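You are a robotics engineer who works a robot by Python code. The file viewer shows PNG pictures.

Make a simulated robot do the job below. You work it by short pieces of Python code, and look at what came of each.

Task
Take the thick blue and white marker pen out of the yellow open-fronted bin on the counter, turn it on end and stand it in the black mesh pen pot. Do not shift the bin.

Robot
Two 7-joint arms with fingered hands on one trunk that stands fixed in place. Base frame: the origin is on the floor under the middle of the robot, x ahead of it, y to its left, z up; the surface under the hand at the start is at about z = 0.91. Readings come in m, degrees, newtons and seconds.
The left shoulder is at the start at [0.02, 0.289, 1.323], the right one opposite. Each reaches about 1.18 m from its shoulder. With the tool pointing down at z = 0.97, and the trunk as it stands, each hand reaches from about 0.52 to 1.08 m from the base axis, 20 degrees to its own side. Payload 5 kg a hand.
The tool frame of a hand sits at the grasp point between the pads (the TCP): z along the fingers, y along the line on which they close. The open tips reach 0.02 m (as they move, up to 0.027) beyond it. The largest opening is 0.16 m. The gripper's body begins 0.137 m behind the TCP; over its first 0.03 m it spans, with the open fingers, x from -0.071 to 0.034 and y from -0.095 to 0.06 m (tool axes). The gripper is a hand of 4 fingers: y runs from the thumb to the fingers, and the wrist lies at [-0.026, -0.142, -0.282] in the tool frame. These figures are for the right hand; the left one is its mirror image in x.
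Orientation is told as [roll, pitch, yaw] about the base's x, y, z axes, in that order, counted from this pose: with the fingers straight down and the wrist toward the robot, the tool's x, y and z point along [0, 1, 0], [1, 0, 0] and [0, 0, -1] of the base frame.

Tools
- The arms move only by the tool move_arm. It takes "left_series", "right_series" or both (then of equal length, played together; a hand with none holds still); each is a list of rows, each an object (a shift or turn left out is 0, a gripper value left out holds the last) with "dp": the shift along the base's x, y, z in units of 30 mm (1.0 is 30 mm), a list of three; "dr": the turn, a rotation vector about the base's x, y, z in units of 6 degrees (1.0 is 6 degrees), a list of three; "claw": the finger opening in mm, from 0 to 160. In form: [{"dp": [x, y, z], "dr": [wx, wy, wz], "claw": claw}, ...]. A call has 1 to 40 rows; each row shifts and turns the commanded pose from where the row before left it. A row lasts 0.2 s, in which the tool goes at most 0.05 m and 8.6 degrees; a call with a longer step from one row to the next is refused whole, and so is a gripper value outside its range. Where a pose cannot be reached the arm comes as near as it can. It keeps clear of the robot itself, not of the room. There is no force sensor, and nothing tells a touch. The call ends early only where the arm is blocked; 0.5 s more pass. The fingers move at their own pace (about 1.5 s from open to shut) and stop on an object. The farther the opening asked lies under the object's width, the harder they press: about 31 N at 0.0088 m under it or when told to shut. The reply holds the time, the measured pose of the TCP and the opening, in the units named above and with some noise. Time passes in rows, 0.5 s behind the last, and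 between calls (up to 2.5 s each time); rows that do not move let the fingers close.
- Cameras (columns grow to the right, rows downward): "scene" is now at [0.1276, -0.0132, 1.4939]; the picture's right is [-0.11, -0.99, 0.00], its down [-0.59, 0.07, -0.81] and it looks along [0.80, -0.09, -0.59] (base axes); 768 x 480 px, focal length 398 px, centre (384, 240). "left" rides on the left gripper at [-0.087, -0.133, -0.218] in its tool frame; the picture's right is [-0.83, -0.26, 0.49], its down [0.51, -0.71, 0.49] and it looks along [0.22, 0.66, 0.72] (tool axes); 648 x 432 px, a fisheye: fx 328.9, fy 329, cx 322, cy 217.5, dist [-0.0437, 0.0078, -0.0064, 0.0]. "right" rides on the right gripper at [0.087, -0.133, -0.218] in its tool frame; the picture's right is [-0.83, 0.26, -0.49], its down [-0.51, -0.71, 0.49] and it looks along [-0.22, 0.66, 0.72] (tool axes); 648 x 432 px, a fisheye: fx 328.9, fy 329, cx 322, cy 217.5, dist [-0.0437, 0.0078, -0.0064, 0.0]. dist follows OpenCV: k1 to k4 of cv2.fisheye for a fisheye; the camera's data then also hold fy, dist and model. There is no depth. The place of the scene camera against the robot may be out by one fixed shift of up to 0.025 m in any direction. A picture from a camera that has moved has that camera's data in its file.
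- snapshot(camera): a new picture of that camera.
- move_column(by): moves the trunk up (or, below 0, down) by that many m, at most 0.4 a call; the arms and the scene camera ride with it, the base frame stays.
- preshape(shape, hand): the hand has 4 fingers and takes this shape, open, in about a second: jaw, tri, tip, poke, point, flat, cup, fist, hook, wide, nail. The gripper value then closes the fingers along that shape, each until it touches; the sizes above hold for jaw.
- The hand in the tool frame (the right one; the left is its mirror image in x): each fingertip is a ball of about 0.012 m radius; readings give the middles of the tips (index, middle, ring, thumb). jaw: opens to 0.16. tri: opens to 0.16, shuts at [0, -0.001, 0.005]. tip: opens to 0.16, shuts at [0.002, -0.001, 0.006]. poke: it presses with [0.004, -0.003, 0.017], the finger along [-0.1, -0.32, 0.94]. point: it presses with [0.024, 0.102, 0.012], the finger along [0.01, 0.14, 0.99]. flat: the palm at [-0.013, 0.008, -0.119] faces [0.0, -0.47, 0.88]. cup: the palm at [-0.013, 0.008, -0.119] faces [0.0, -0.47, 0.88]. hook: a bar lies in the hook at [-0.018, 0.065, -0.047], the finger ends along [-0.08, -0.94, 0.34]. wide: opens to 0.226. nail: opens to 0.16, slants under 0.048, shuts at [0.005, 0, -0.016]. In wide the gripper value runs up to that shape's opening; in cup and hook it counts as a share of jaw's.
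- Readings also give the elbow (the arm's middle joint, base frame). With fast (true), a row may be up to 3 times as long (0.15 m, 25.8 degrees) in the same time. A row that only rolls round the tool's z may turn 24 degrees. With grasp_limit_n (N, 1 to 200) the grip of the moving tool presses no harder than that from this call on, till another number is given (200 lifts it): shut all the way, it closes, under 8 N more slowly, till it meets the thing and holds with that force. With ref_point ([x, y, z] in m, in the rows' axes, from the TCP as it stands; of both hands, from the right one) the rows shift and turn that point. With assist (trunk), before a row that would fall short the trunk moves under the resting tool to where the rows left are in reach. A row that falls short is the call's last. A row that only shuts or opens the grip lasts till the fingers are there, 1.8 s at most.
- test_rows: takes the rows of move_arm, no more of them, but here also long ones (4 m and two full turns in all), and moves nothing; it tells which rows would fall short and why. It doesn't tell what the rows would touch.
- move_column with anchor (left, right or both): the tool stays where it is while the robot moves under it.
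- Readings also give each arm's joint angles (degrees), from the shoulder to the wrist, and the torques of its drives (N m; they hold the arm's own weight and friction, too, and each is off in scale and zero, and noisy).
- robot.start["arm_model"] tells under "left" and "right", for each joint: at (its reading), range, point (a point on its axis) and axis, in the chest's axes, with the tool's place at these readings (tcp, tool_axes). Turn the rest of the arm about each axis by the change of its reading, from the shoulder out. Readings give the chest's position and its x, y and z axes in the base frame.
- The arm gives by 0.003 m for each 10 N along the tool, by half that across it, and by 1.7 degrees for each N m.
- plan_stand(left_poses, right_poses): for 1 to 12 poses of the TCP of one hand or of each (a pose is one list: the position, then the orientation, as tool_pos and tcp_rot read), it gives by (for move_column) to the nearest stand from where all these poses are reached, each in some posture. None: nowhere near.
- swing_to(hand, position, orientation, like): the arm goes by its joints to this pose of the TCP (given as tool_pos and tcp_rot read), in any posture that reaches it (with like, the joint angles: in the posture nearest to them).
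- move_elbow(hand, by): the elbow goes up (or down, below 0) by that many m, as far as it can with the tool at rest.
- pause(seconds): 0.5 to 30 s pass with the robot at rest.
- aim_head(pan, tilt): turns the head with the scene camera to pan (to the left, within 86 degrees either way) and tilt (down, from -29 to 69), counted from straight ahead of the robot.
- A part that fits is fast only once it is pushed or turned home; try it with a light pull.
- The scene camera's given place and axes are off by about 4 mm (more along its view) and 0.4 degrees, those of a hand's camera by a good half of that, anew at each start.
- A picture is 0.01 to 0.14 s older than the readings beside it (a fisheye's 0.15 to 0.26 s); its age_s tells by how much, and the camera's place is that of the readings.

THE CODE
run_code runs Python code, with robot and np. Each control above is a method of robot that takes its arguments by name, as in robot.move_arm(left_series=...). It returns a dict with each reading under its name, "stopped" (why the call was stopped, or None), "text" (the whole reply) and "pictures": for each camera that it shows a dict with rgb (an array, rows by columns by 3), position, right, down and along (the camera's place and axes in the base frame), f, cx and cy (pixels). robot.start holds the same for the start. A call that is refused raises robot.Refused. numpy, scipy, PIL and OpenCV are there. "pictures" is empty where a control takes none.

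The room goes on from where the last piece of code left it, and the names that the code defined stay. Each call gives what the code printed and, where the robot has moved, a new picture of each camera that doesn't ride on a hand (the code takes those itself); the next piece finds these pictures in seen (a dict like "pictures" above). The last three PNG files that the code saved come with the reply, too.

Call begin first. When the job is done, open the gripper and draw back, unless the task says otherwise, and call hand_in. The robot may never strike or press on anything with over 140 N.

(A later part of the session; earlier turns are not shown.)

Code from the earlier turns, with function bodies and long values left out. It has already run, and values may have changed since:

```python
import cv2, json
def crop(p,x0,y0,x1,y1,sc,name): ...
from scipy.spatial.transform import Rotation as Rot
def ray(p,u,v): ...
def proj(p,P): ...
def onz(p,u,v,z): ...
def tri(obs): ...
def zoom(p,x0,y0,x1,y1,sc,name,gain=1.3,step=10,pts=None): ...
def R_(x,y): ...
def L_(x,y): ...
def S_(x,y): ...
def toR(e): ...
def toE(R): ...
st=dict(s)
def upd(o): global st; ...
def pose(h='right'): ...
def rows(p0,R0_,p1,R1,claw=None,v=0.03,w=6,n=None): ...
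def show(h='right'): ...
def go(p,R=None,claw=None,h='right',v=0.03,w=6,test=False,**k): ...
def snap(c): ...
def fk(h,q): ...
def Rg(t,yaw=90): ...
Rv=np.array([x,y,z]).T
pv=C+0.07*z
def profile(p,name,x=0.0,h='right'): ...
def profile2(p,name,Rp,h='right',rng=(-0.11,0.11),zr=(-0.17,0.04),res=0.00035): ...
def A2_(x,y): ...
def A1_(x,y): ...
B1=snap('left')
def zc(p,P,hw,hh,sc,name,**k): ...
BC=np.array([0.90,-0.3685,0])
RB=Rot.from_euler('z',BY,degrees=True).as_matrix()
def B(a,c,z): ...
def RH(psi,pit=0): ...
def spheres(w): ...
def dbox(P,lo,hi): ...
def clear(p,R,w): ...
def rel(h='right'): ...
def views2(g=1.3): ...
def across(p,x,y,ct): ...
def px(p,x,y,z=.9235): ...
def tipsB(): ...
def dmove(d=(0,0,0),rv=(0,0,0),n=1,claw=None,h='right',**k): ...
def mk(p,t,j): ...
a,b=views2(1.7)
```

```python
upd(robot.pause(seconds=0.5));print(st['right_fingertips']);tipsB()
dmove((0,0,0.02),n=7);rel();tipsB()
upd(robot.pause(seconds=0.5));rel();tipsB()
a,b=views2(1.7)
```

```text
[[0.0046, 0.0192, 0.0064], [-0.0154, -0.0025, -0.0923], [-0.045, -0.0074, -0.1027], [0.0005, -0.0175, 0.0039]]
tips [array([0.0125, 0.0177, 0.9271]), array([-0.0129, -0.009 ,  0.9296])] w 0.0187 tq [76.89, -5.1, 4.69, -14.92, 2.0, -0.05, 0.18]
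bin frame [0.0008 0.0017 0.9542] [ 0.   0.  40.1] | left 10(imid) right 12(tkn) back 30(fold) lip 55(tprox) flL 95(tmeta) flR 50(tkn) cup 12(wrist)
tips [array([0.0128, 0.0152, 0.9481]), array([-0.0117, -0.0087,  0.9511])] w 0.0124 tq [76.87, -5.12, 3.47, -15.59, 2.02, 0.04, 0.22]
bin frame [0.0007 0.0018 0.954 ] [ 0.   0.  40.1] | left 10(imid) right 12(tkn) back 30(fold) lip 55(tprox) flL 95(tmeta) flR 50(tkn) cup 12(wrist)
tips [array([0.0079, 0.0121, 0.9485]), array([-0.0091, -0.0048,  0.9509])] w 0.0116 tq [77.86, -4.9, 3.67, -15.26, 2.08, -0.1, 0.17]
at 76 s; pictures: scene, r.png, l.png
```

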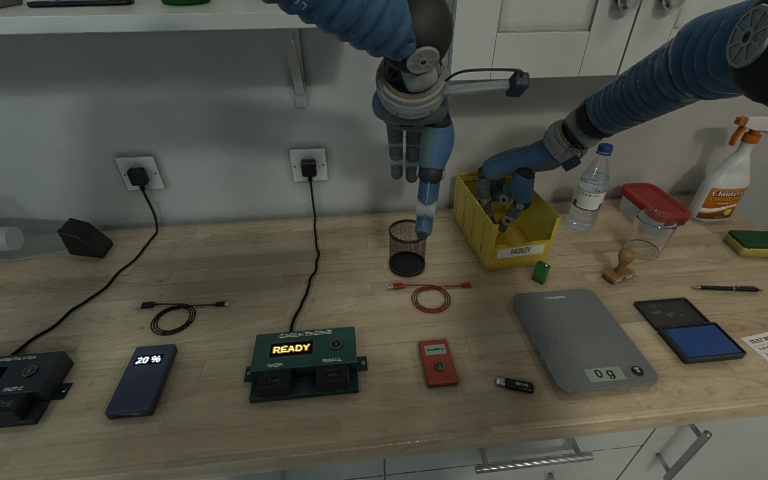

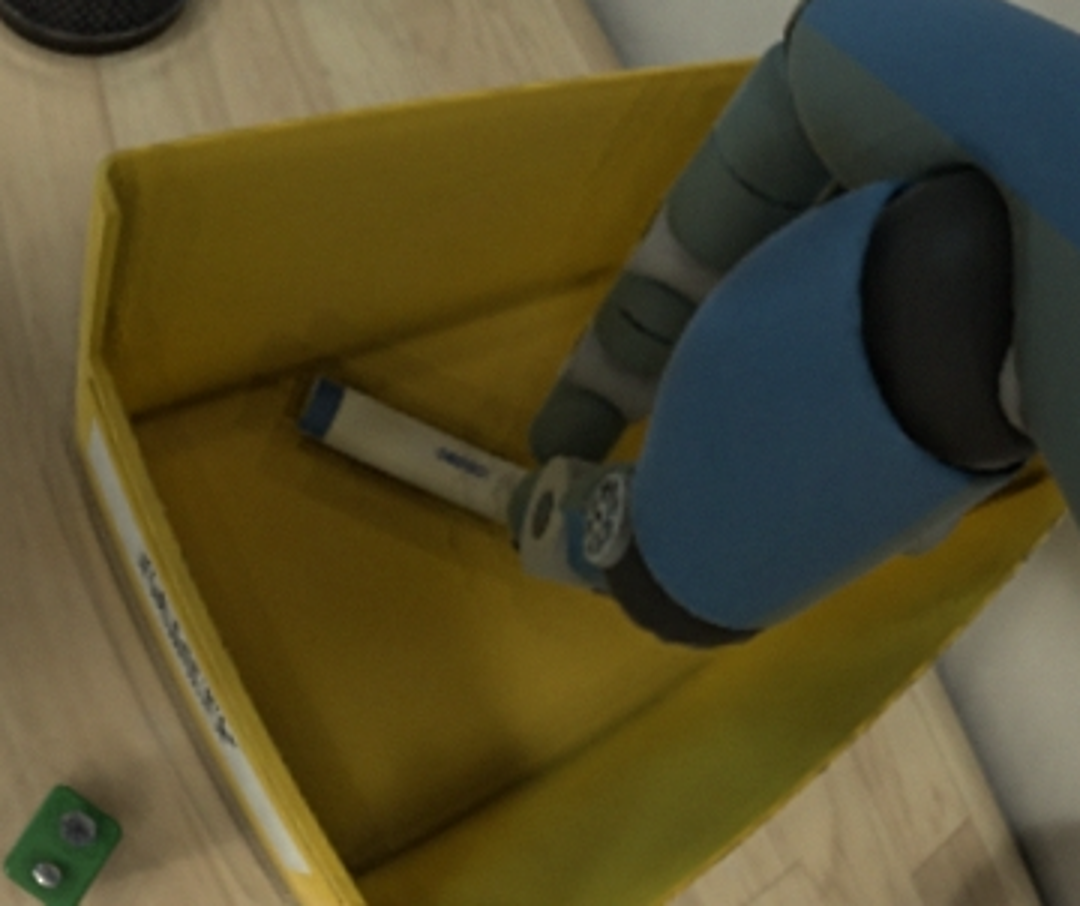

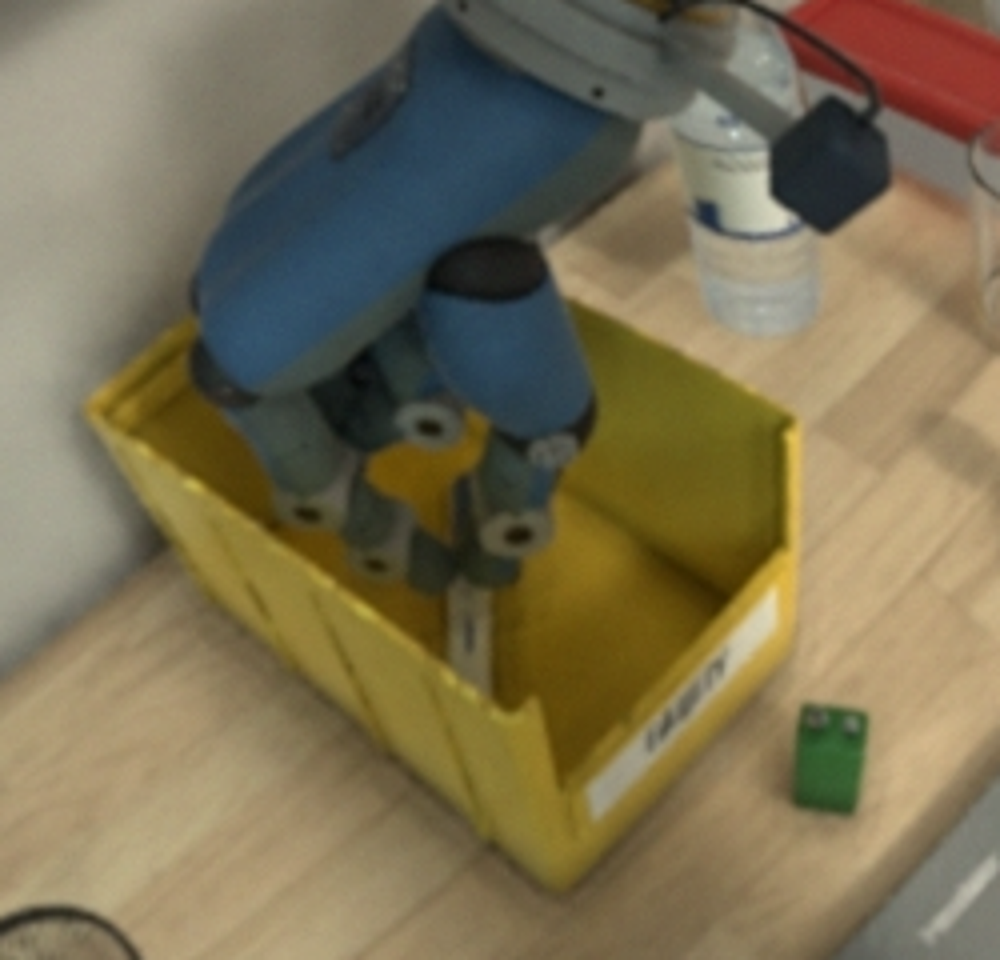

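```python
upd(robot.move_arm(right_series=[{'claw':30}]));upd(robot.pause(seconds=0.5));tipsB()
go(B(0.0005,0.002,0.945),RH(39,4),v=0.003,w=1.5);rel();tipsB()
go(B(0.0005,0.002,0.934),RH(39,4),v=0.003,w=1.5);rel();tipsB()
upd(robot.pause(seconds=0.7));rel();tipsB()
for i in range(3):
    dmove((0,0,-0.0015));upd(robot.pause(seconds=0.7));print(st['right_tool_pos'],st['right_tcp_rot']);tipsB()
a,b=views2(1.7)
```

```text
tips [array([0.0192, 0.0204, 0.9472]), array([-0.0215, -0.0166,  0.9505])] w 0.0288 tq [77.37, -4.42, 3.72, -15.24, 2.09, -0.12, 0.16]
t 78.7 stop None right [0.8995, -0.3671, 0.9458] [-2.6, -3.0, 43.0] w 0.0288 q [111.0, 15.6, -0.3, 56.1, -133.7, 38.6, 87.0] elbow [0.4325, -0.4115, 1.4451]
bin frame [-0.0004  0.0014  0.9458] [-2.6 -3.  39.1] | left 8(imid) right 10(tkn) back 36(fold) lip 44(tprox) flL 87(tmeta) flR 40(tkn) cup 34(wrist)
tips [array([0.0187, 0.0198, 0.9403]), array([-0.0227, -0.0164,  0.9408])] w 0.0288 tq [76.25, -5.03, 5.88, -14.93, 2.0, 0.12, 0.19]
t 79.7 stop None right [0.8995, -0.3655, 0.9356] [-2.5, -2.9, 43.0] w 0.0287 q [109.8, 15.4, -0.2, 55.2, -133.3, 38.6, 86.8] elbow [0.4359, -0.4091, 1.4352]
bin frame [-0.0003  0.003   0.9356] [-2.5 -2.9 39.1] | left 6(imid) right 11(tkn) back 36(fold) lip 43(tprox) flL 83(tmeta) flR 40(tkn) cup 43(wrist)
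tips [array([0.0188, 0.0214, 0.93  ]), array([-0.0226, -0.0148,  0.9306])] w 0.0287 tq [71.32, -5.73, 5.0, -13.66, 1.8, 0.19, 0.17]
bin frame [0.0014 0.0025 0.9373] [-2.6 -2.7 39. ] | left 7(imid) right 11(tkn) back 34(fold) lip 45(tprox) flL 85(tmeta) flR 42(tkn) cup 40(wrist)
tips [array([0.0205, 0.0208, 0.9316]), array([-0.0209, -0.0155,  0.9313])] w 0.0272 tq [69.39, -5.57, 4.07, -13.7, 1.56, -0.1, 0.11]
[0.9008, -0.3672, 0.9361] [-2.4, -2.8, 42.9]
tips [array([0.02  , 0.0196, 0.9305]), array([-0.0215, -0.0168,  0.9307])] w 0.0292 tq [67.38, -5.88, 4.45, -13.14, 1.56, -0.55, 0.01]
[0.9022, -0.3671, 0.9359] [-2.4, -2.7, 42.9]
tips [array([0.0214, 0.0196, 0.9302]), array([-0.0195, -0.0163,  0.9293])] w 0.0275 tq [63.37, -4.36, 3.29, -12.02, 1.26, -0.95, -0.14]
[0.902, -0.367, 0.936] [-2.4, -2.7, 42.9]
tips [array([0.0212, 0.0197, 0.9303]), array([-0.0199, -0.0165,  0.93  ])] w 0.0293 tq [62.59, -4.23, 2.85, -11.74, 1.14, -0.77, -0.05]
at 85 s; pictures: scene, r.png, l.png
```

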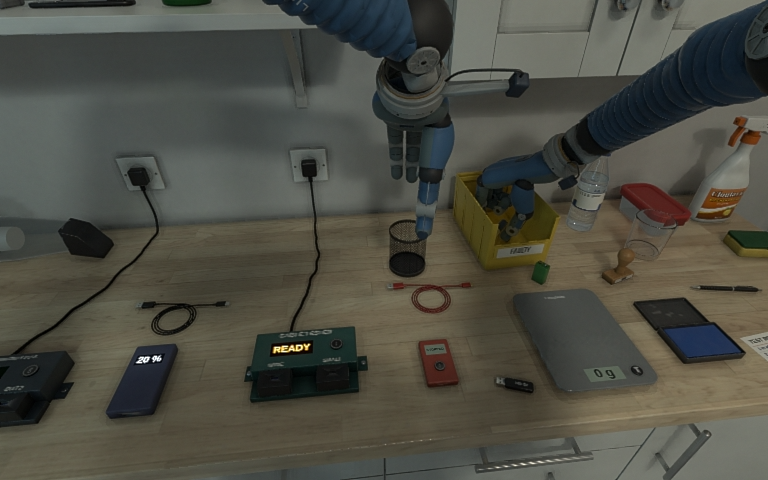

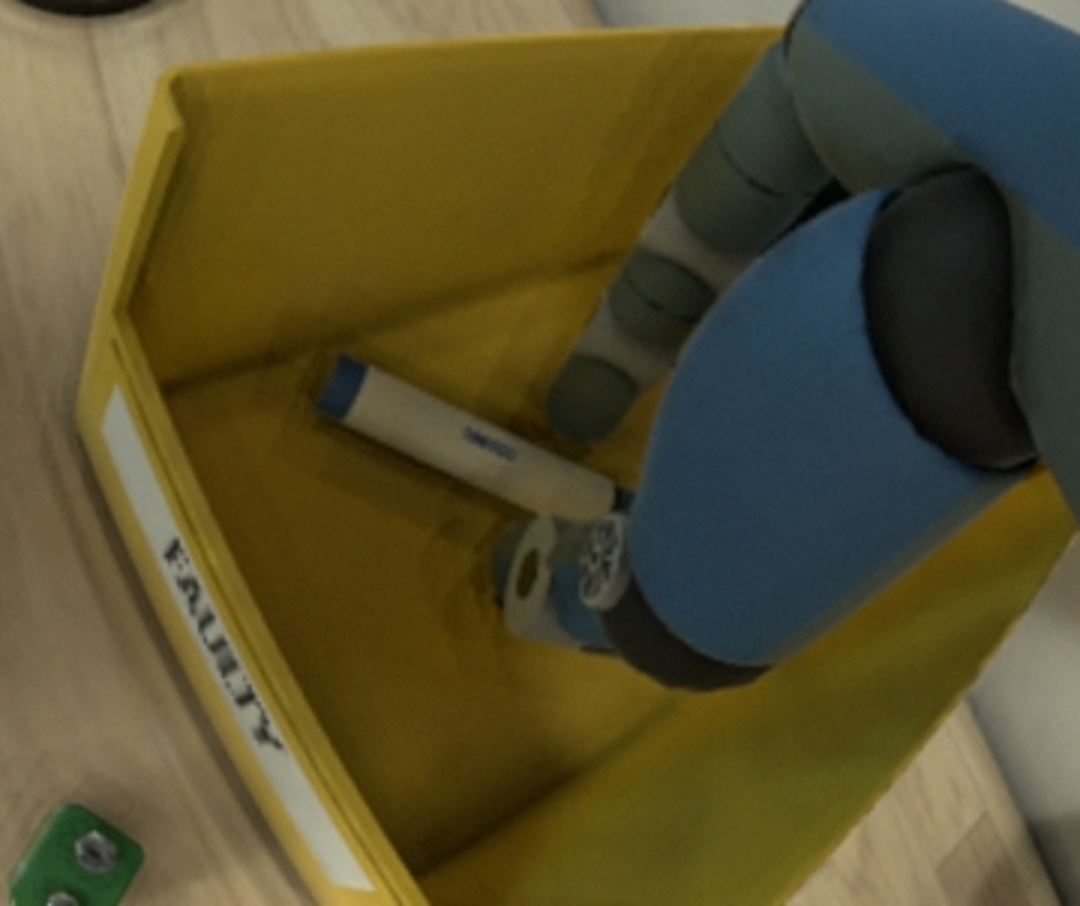

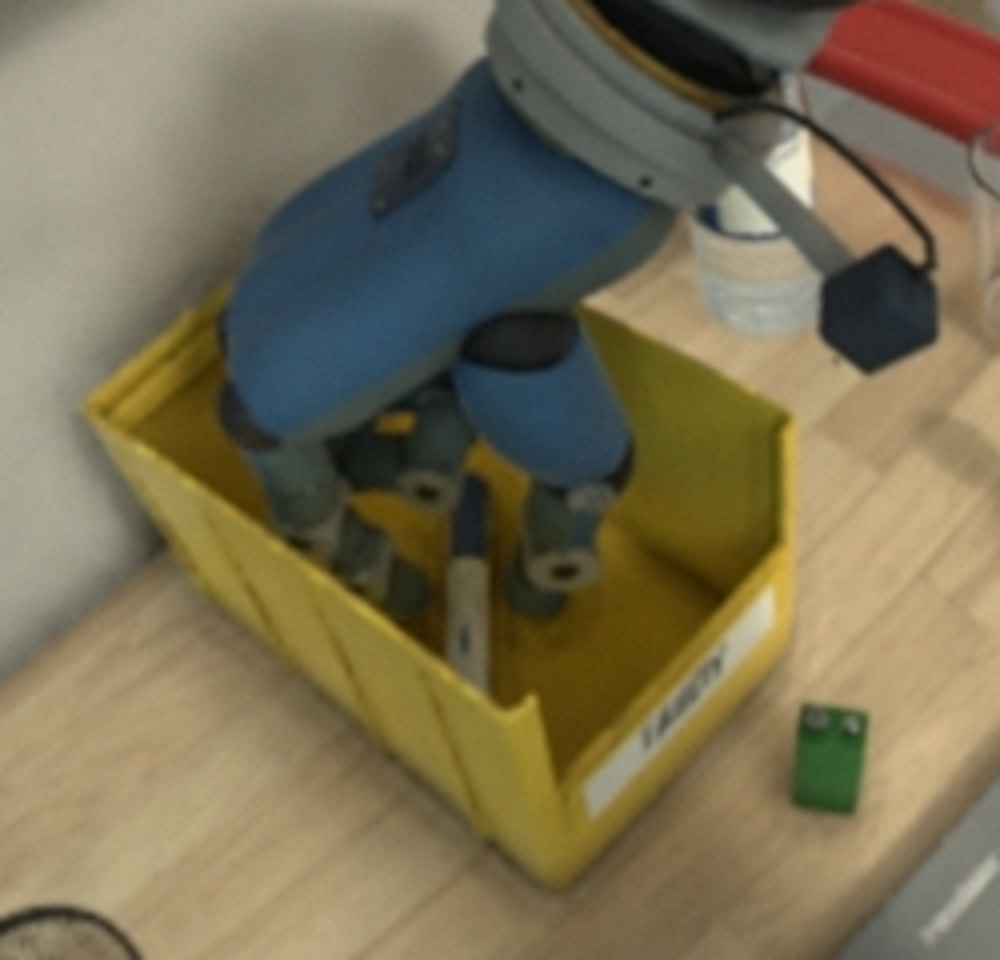

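```python
dmove((0,0,0.004),n=2);upd(robot.pause(seconds=0.7));print(st['right_tool_pos']);tipsB()
upd(robot.move_arm(right_series=[{'claw':0}],grasp_limit_n=15));print(st['right_tool_pos']);tipsB()
upd(robot.pause(seconds=1.5));print(st['right_tool_pos'],st['right_fingertips']);tipsB()
a0=snap('right')
dmove((0,0,0.012),n=4);print(st['right_tool_pos'],st['right_fingertips']);tipsB()
upd(robot.pause(seconds=1.5));print(st['right_tool_pos'],st['right_fingertips']);tipsB()
a,b=views2(1.7)
```

```text
[0.9019, -0.3671, 0.9365]
tips [array([0.0211, 0.0196, 0.931 ]), array([-0.0199, -0.0164,  0.9299])] w 0.0281 tq [68.96, -3.89, 4.07, -12.6, 1.45, -0.02, 0.05]
[0.9, -0.3666, 0.9365]
tips [array([0.01  , 0.0141, 0.9307]), array([-0.0137, -0.0095,  0.9303])] w 0.0079 tq [69.86, -4.94, 5.22, -12.71, 1.67, 0.0, 0.11]
[0.8999, -0.3666, 0.9368] [[0.0028, 0.0162, 0.0067], [-0.016, -0.0052, -0.0817], [-0.0448, -0.01, -0.0943], [0.0001, -0.0182, 0.0053]]
tips [array([0.0113, 0.0143, 0.9309]), array([-0.0138, -0.0094,  0.9305])] w 0.0067 tq [69.1, -5.49, 5.28, -12.94, 1.66, 0.15, 0.15]
[0.9004, -0.3667, 0.9459] [[0.0036, 0.0104, 0.0056], [-0.0147, -0.0059, -0.0827], [-0.0448, -0.01, -0.0943], [0.0009, -0.013, 0.0035]]
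tips [array([0.0067, 0.0111, 0.9408]), array([-0.0099, -0.0057,  0.9416])] w 0.0048 tq [75.44, -5.58, 5.13, -14.95, 1.9, 0.33, 0.22]
[0.9009, -0.3663, 0.9465] [[0.0045, 0.0089, 0.0077], [-0.0159, -0.0053, -0.0804], [-0.0448, -0.0102, -0.0935], [-0.0003, -0.0116, 0.0039]]
tips [array([0.0057, 0.0112, 0.9391]), array([-0.0075, -0.0054,  0.942 ])] w 0.0002 tq [74.05, -4.62, 5.13, -14.25, 1.83, 0.12, 0.16]
at 92 s; pictures: scene, r.png, l.png
```

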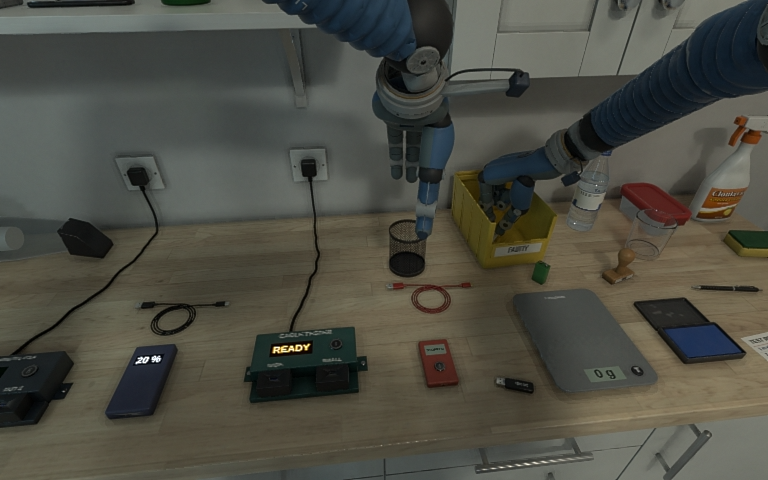

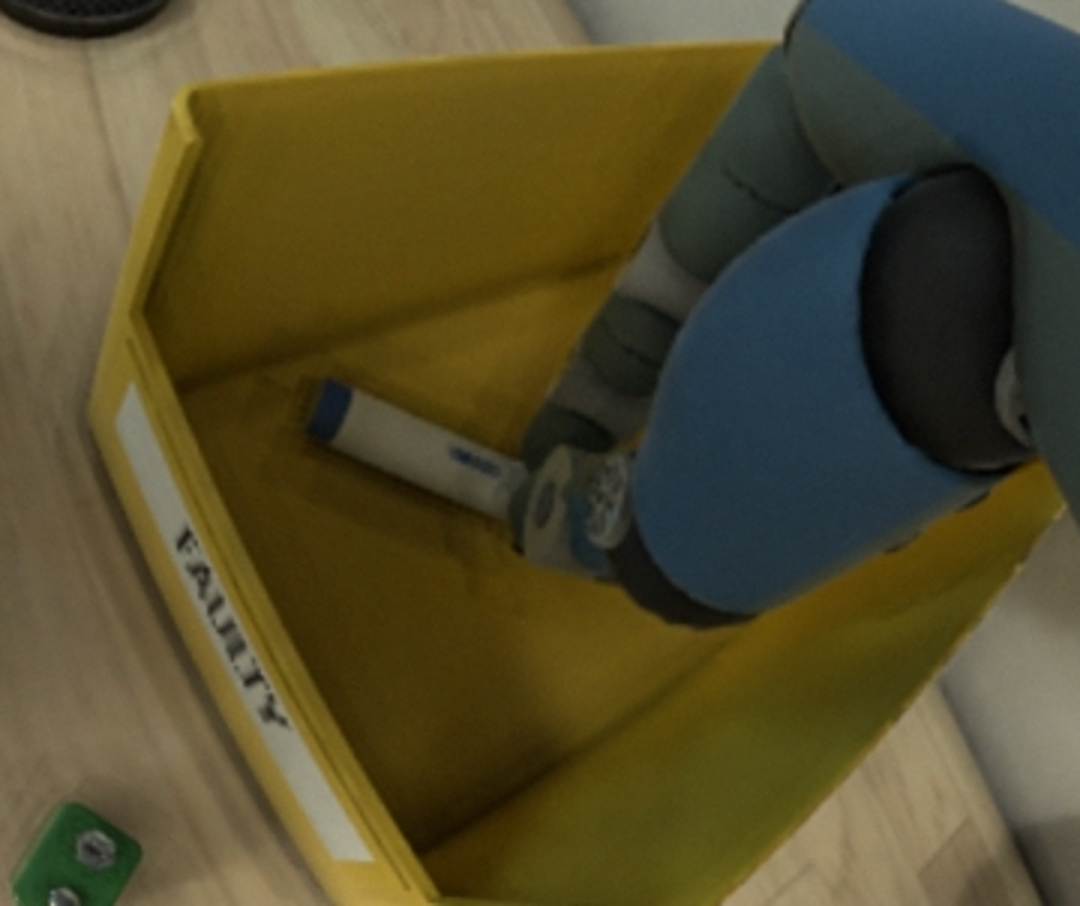

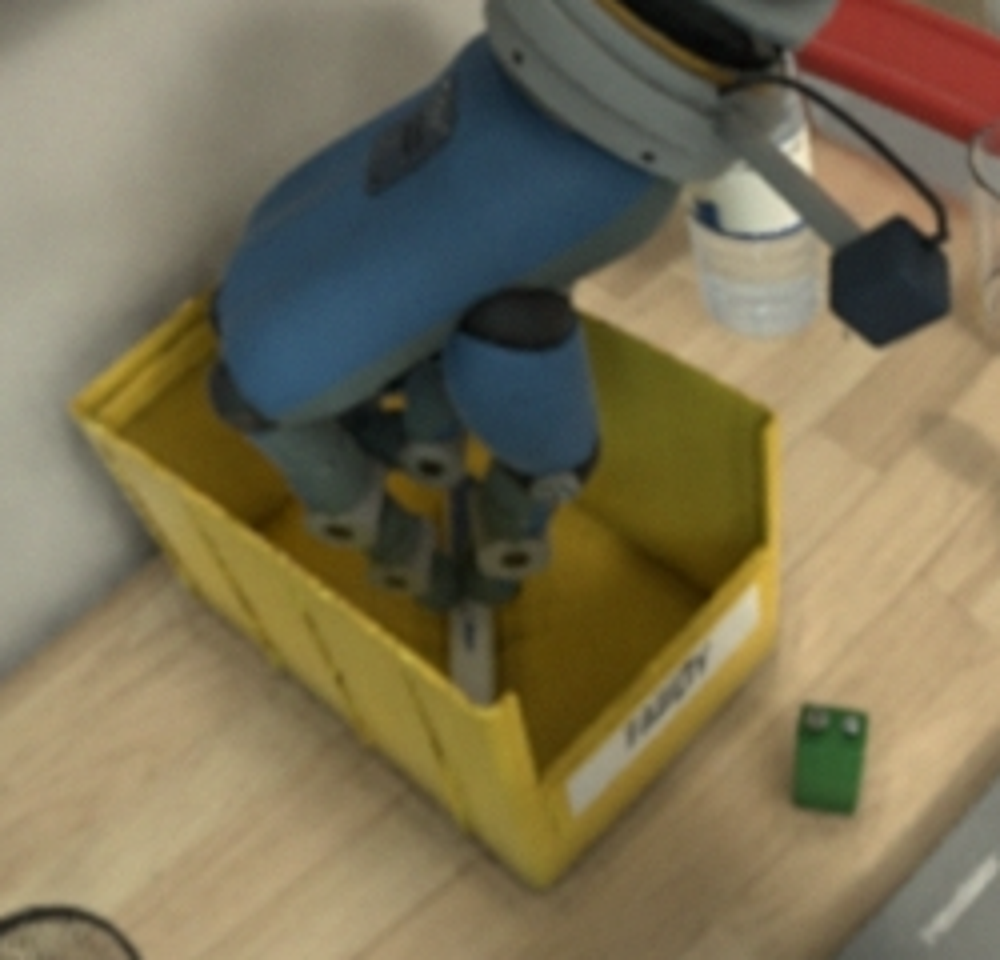

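```python
def LB(p,x,y,z=1.035): return onz(p,330+x/4-.5,20+y/4-.5,z)
old=[(85,410),(798,422),(520,718),(562,892)];new=[(71,407),(778,416),(497,712),(543,889)]
for o_,n_,z in zip(old,new,(1.035,1.035,1.035,.912)): print(LB(b,*o_,z),LB(b,*n_,z)-LB(b,*o_,z))
for x,y in((183,88),(480,55),(770,42),(725,900),(1020,567)): print('rim',px(a,x,y,1.035))
BC0=BC.copy();RB0=RB.copy()
```

```text
[ 1.0117 -0.2886  1.035 ] [0.0073 0.0028 0.    ]
[ 0.7911 -0.4509  1.035 ] [0.0068 0.0025 0.    ]
[ 0.7794 -0.3084  1.035 ] [0.0065 0.0034 0.    ]
[ 0.784  -0.3098  0.912 ] [ 0.006   0.0044 -0.    ]
rim [-0.1095  0.0755  1.035 ]
rim [-0.0459  0.0762  1.035 ]
rim [0.0583 0.0758 1.035 ]
rim [-0.0926 -0.0734  1.035 ]
rim [ 0.0248 -0.0729  1.035 ]
at 92 s; pictures: none, as the robot has not moved
```

```python
def binshift(p=None):
    p=p or snap('left')
    def m(q):
        a=cv2.GaussianBlur(q['rgb'].astype(np.float32),(0,0),0.8);return ((a[...,0]+a[...,1])/2-a[...,2])/(a.sum(2)/3+10)
    A=m(B1);Bm=m(p);out=[]
    for (u,v,z) in((352,122,1.035),(529,126,1.035),(470,241,.912)):
        P=onz(B1,u,v,z);hw=7
        T=A[v-hw:v+hw+1,u-hw:u+hw+1];Sx=Bm[v-hw-8:v+hw+9,u-hw-8:u+hw+9]
        T=cv2.resize(T,None,fx=8,fy=8,interpolation=cv2.INTER_CUBIC);Sx=cv2.resize(Sx,None,fx=8,fy=8,interpolation=cv2.INTER_CUBIC)
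        c=cv2.matchTemplate(Sx,T,cv2.TM_CCOEFF_NORMED);_,mx,_,l_=cv2.minMaxLoc(c)
        du,dv=l_[0]/8-8,l_[1]/8-8
        out.append(((onz(B1,u+du,v+dv,z)-P)[:2]*1000).round(1).tolist()+[round(mx,2)])
    print('bin shift mm',out)
binshift(b)
upd(robot.move_arm(right_series=[{'claw':32}]));upd(robot.pause(seconds=0.5));tipsB()
dmove((0,0,-0.0115),n=5);upd(robot.pause(seconds=0.5));print(st['right_tool_pos']);tipsB();binshift()
dmove((-0.006,-0.003,0),n=5);upd(robot.pause(seconds=0.7));print(st['right_tool_pos']);tipsB();binshift()
a,b=views2(1.7)
```

```text
bin shift mm [[6.8, 3.1, 1.0], [6.1, 3.7, 1.0], [5.9, 3.8, 1.0]]
tips [array([0.023 , 0.0212, 0.9408]), array([-0.0201, -0.0163,  0.9414])] w 0.0318 tq [76.07, -5.59, 5.41, -14.86, 1.96, 0.22, 0.18]
[0.9004, -0.3672, 0.9359]
tips [array([0.0213, 0.0198, 0.9303]), array([-0.022 , -0.0176,  0.9294])] w 0.0298 tq [68.36, -5.04, 3.75, -13.26, 1.38, -0.21, 0.08]
bin shift mm [[6.4, 2.9, 1.0], [6.2, 3.3, 0.99], [5.9, 3.5, 1.0]]
[0.8952, -0.3698, 0.9365]
tips [array([0.0159, 0.0176, 0.931 ]), array([-0.0278, -0.0214,  0.93  ])] w 0.0319 tq [68.79, -4.37, 4.47, -12.82, 1.39, 0.25, 0.13]
bin shift mm [[5.9, 2.9, 1.0], [6.1, 3.4, 0.99], [5.7, 3.0, 1.0]]
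at 98 s; pictures: scene, r.png, l.png
```

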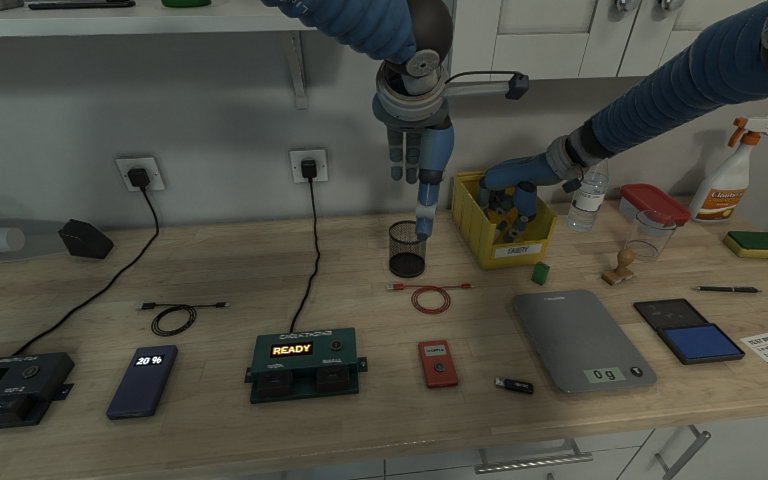

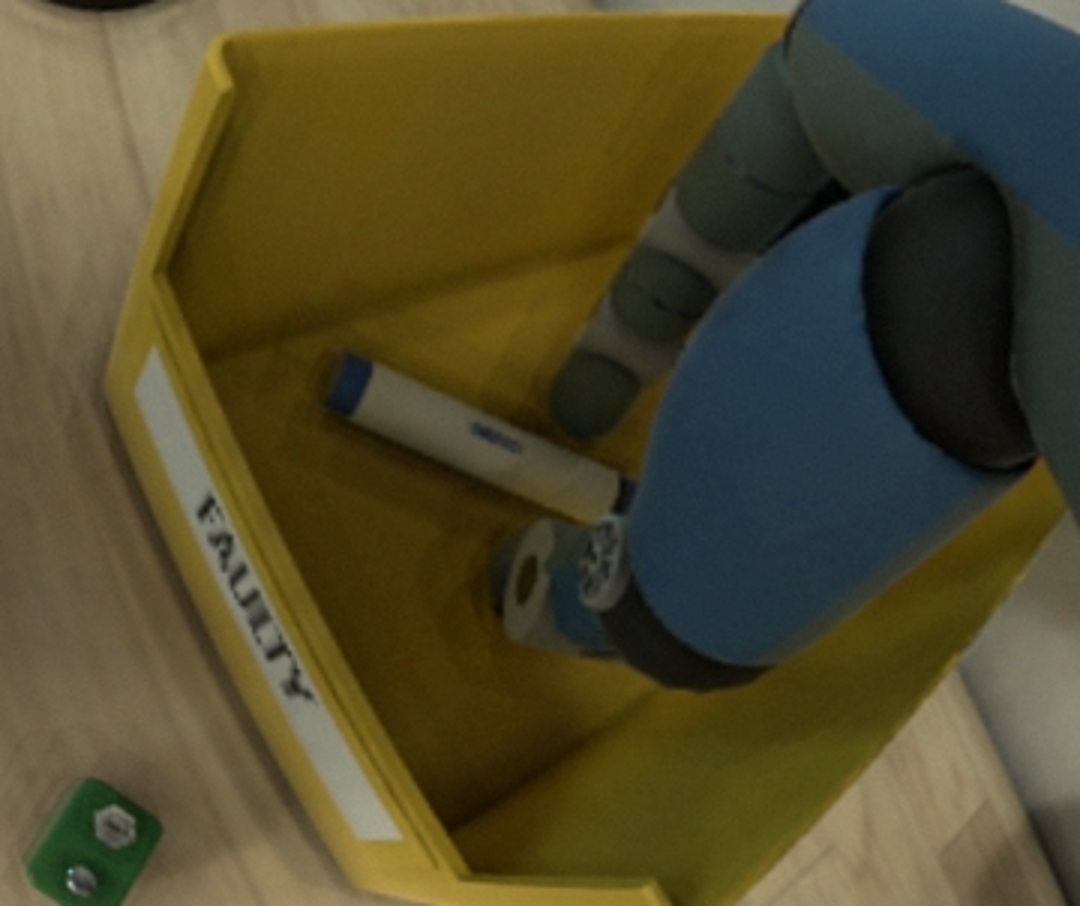

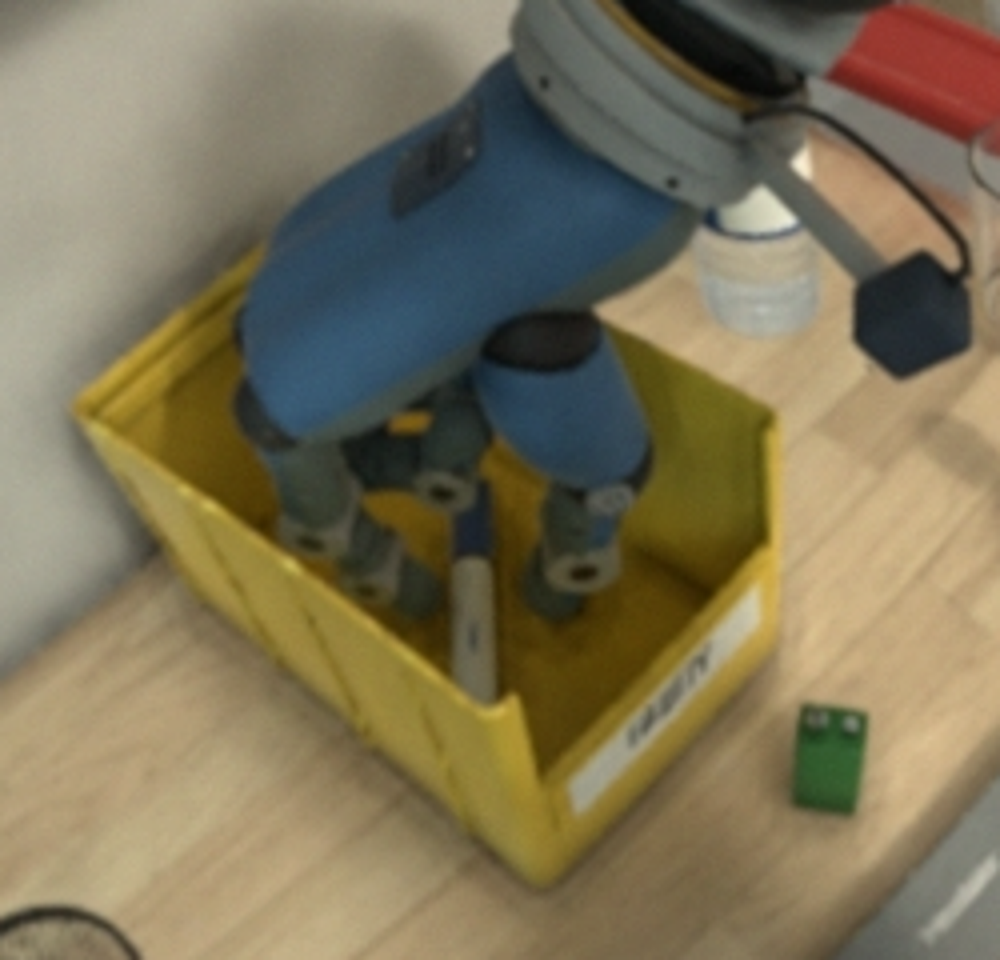

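```python
BC=BC0+[0.0062,0.0033,0]
dmove((0,0,0.008),n=3);rel()
dmove((0.004,0.003,0.008),n=3);rel()
go(B(-0.003,0,0.97),RH(37,9),v=0.006,w=1.5);rel()
go(B(-0.006,0,1.015),RH(35,15),v=0.008,w=1.5);rel()
go(B(-0.02,0,1.055),RH(35,20),v=0.012,w=2);rel()
go(B(-0.06,0,1.085),RH(35,20),v=0.015);rel()
go(B(-0.19,0,1.11),RH(35,20),v=0.025);binshift()
go([0.62,-0.42,1.16],RH(45,0))
go([0.60,0.15,1.22],toR([0,0,0]),h='left')
go(pv,Rv)
upd(robot.preshape(shape='nail',hand='right'));print(st['right_grip_width'],st['right_fingertips'])
for w_,nm in((45,'a.png'),(28,'b.png'),(15,'c.png')):
    upd(robot.move_arm(right_series=[{'claw':w_}]));upd(robot.pause(seconds=1));print(st['right_grip_width'],st['right_fingertips'])
    profile(snap('scene'),nm)
```

```text
bin frame [-0.0118 -0.0027  0.9413] [-2.5 -3.2 39.1] | left 12(imid) right 5(tkn) back 47(fold) lip 32(tprox) flL 84(tmeta) flR 27(tkn) cup 41(wrist)
bin frame [-0.0066 -0.0007  0.9497] [-2.5 -3.2 39.1] | left 10(imid) right 7(tkn) back 42(fold) lip 38(tprox) flL 87(tmeta) flR 32(tkn) cup 31(wrist)
t 101.2 stop None right [0.9023, -0.3659, 0.9701] [-5.4, -7.2, 41.1] w 0.0304 q [115.3, 19.4, 4.7, 63.9, -132.0, 30.4, 80.3] elbow [0.4167, -0.4355, 1.4748]
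bin frame [-0.0039 -0.0004  0.9701] [-5.4 -7.2 37.2] | left 11(imid) right 10(tkn) back 46(fold) lip 40(tprox) flL 86(tmeta) flR 29(tkn) cup 38(wrist)
t 102.9 stop None right [0.8996, -0.3654, 1.0148] [-8.6, -12.3, 40.1] w 0.0304 q [121.4, 24.8, 9.7, 73.0, -128.2, 22.3, 70.4] elbow [0.3854, -0.4742, 1.5071]
bin frame [-0.0066  0.0002  1.0148] [ -8.6 -12.3  36.2] | left 22(imid) right 18(tprox) back 70(imid) lip 53(tprox) flL 86(tprox) flR 38(tprox) cup 43(wrist)
t 104.7 stop None right [0.8882, -0.3663, 1.0553] [-11.5, -16.2, 40.1] w 0.0304 q [126.5, 31.9, 15.4, 81.3, -128.1, 14.7, 62.6] elbow [0.3486, -0.5177, 1.525]
bin frame [-0.018   0.0001  1.0553] [-11.5 -16.2  36.2] | left 43(imid) right 29(tprox) back 92(imid) lip 74(tprox) flL 83(tprox) flR 41(tprox) cup 44(wrist)
t 106.2 stop None right [0.8448, -0.3708, 1.086] [-12.1, -16.1, 40.7] w 0.0304 q [133.8, 35.1, 13.4, 90.1, -127.6, 12.0, 59.7] elbow [0.312, -0.5402, 1.5576]
bin frame [-0.0616 -0.0014  1.086 ] [-12.1 -16.1  36.8] | left 62(itip) right 49(ttip) back 144(itip) lip 83(ttip) flL 79(ttip) flR 45(tprox) cup 33(palm)
t 108.2 stop None right [0.717, -0.3771, 1.109] [-12.0, -16.5, 40.6] w 0.0304 q [150.8, 48.0, 8.4, 112.1, -131.0, 1.3, 54.4] elbow [0.1976, -0.6196, 1.5696]
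bin shift mm [[6.1, 3.0, 1.0], [2.8, 1.7, 0.95], [5.7, 3.0, 1.0]]
t 110.2 stop None right [0.621, -0.4197, 1.1613] [0.1, 0.2, 48.8] w 0.0304 q [156.3, 17.6, -18.4, 103.7, -138.7, 44.3, 76.9] elbow [0.2169, -0.4327, 1.697]
t 113.8 stop None left [0.5987, 0.1511, 1.2216] [0.0, -0.2, 0.0] w 0.1594 q [155.9, 26.6, 38.6, 122.3, 95.0, 45.8, -98.1] elbow [0.2118, 0.469, 1.6874]
t 116.4 stop None right [0.499, -0.1769, 1.2067] [27.1, 0.2, 66.3] w 0.0304 q [153.8, 7.0, -4.4, 106.3, -137.3, 66.7, 91.6] elbow [0.248, -0.3466, 1.708]
0.1428 [[0.0009, 0.0898, 0.0038], [-0.0164, -0.0053, -0.0745], [-0.045, -0.0106, -0.0871], [0.0001, -0.0908, 0.0028]]
0.0475 [[0.0041, 0.0342, -0.0149], [-0.0164, -0.0053, -0.0745], [-0.0451, -0.0113, -0.0859], [0.0028, -0.0353, -0.0166]]
0.0271 [[0.0055, 0.0265, -0.0154], [-0.0165, -0.0058, -0.0747], [-0.045, -0.0109, -0.0872], [0.0038, -0.0277, -0.0169]]
0.0139 [[0.0064, 0.0198, -0.0135], [-0.0146, -0.0059, -0.0739], [-0.045, -0.0109, -0.0872], [0.0046, -0.0206, -0.0171]]
at 127 s; pictures: scene, a.png, b.png, c.png
```

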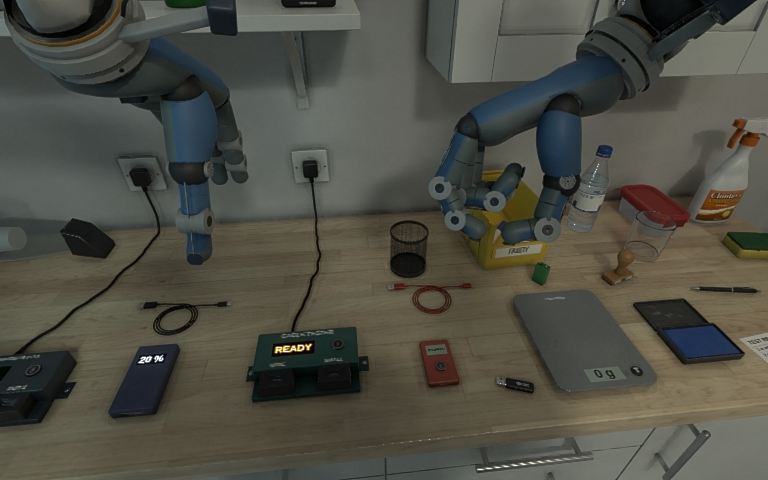

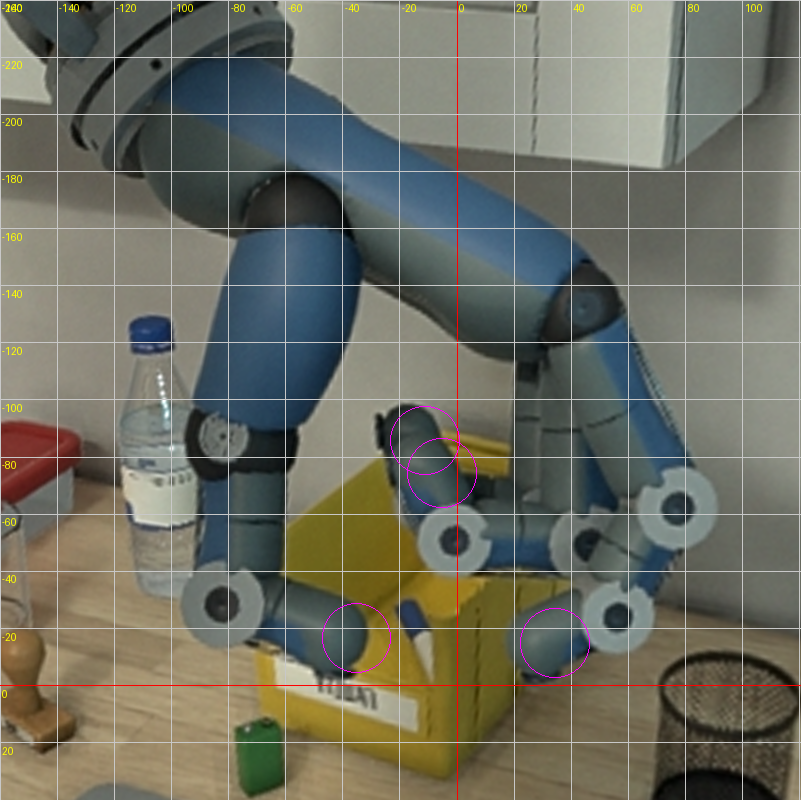

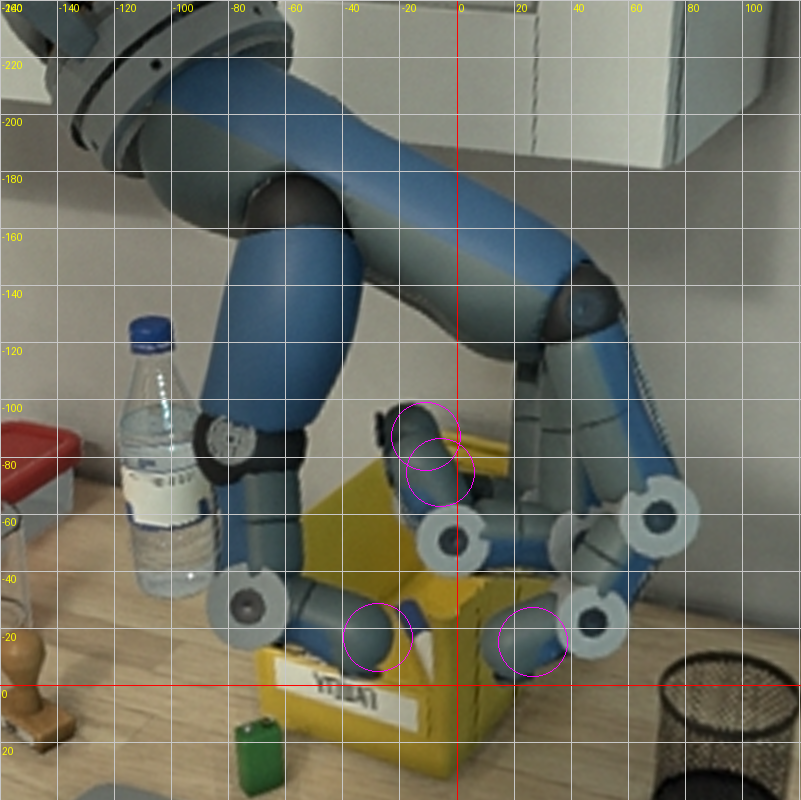

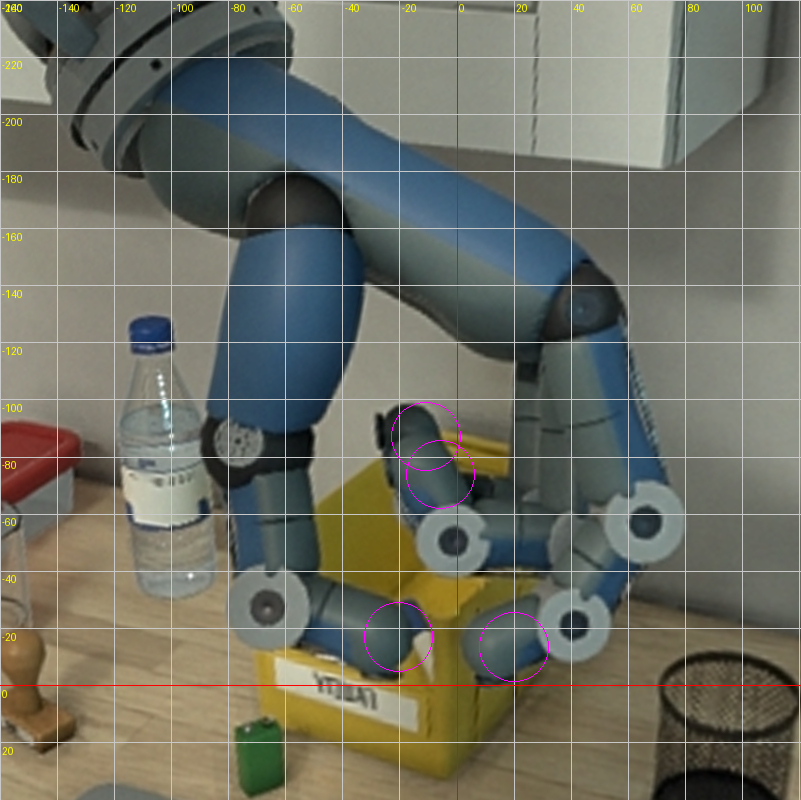

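```python
upd(robot.move_arm(right_series=[{'claw':30}]));upd(robot.pause(seconds=0.5))
p=snap('scene');zc(p,pose()[0]+pose()[1]@[0,0,-.02],50,30,10,'b.png',gain=1.6)
go(pv,Rot.from_rotvec(Rv[:,2]*np.radians(60)).as_matrix()@Rv,w=8); upd(robot.pause(seconds=0.7))
print('psi',90-np.degrees(Rot.from_matrix(pose()[1]@Rv.T).magnitude()),st['right_fingertips'])
profile2(snap('scene'),'a.png',Rv)
q=snap('right');zoom(q,250,200,400,370,6,'c.png',gain=1.6)
```

```text
b.png 437 196 10
t 130.8 stop None right [0.4993, -0.1769, 1.2092] [14.3, 22.8, 9.3] w 0.0264 q [166.9, -18.2, -10.9, 118.9, -131.3, 49.3, 140.5] elbow [0.1488, -0.1571, 1.7324]
psi 30.154507484736534 [[0.0046, 0.0282, -0.0135], [-0.0146, -0.0059, -0.0739], [-0.045, -0.0109, -0.0872], [0.003, -0.0295, -0.0163]]
at 132 s; pictures: scene, b.png, a.png, c.png
```

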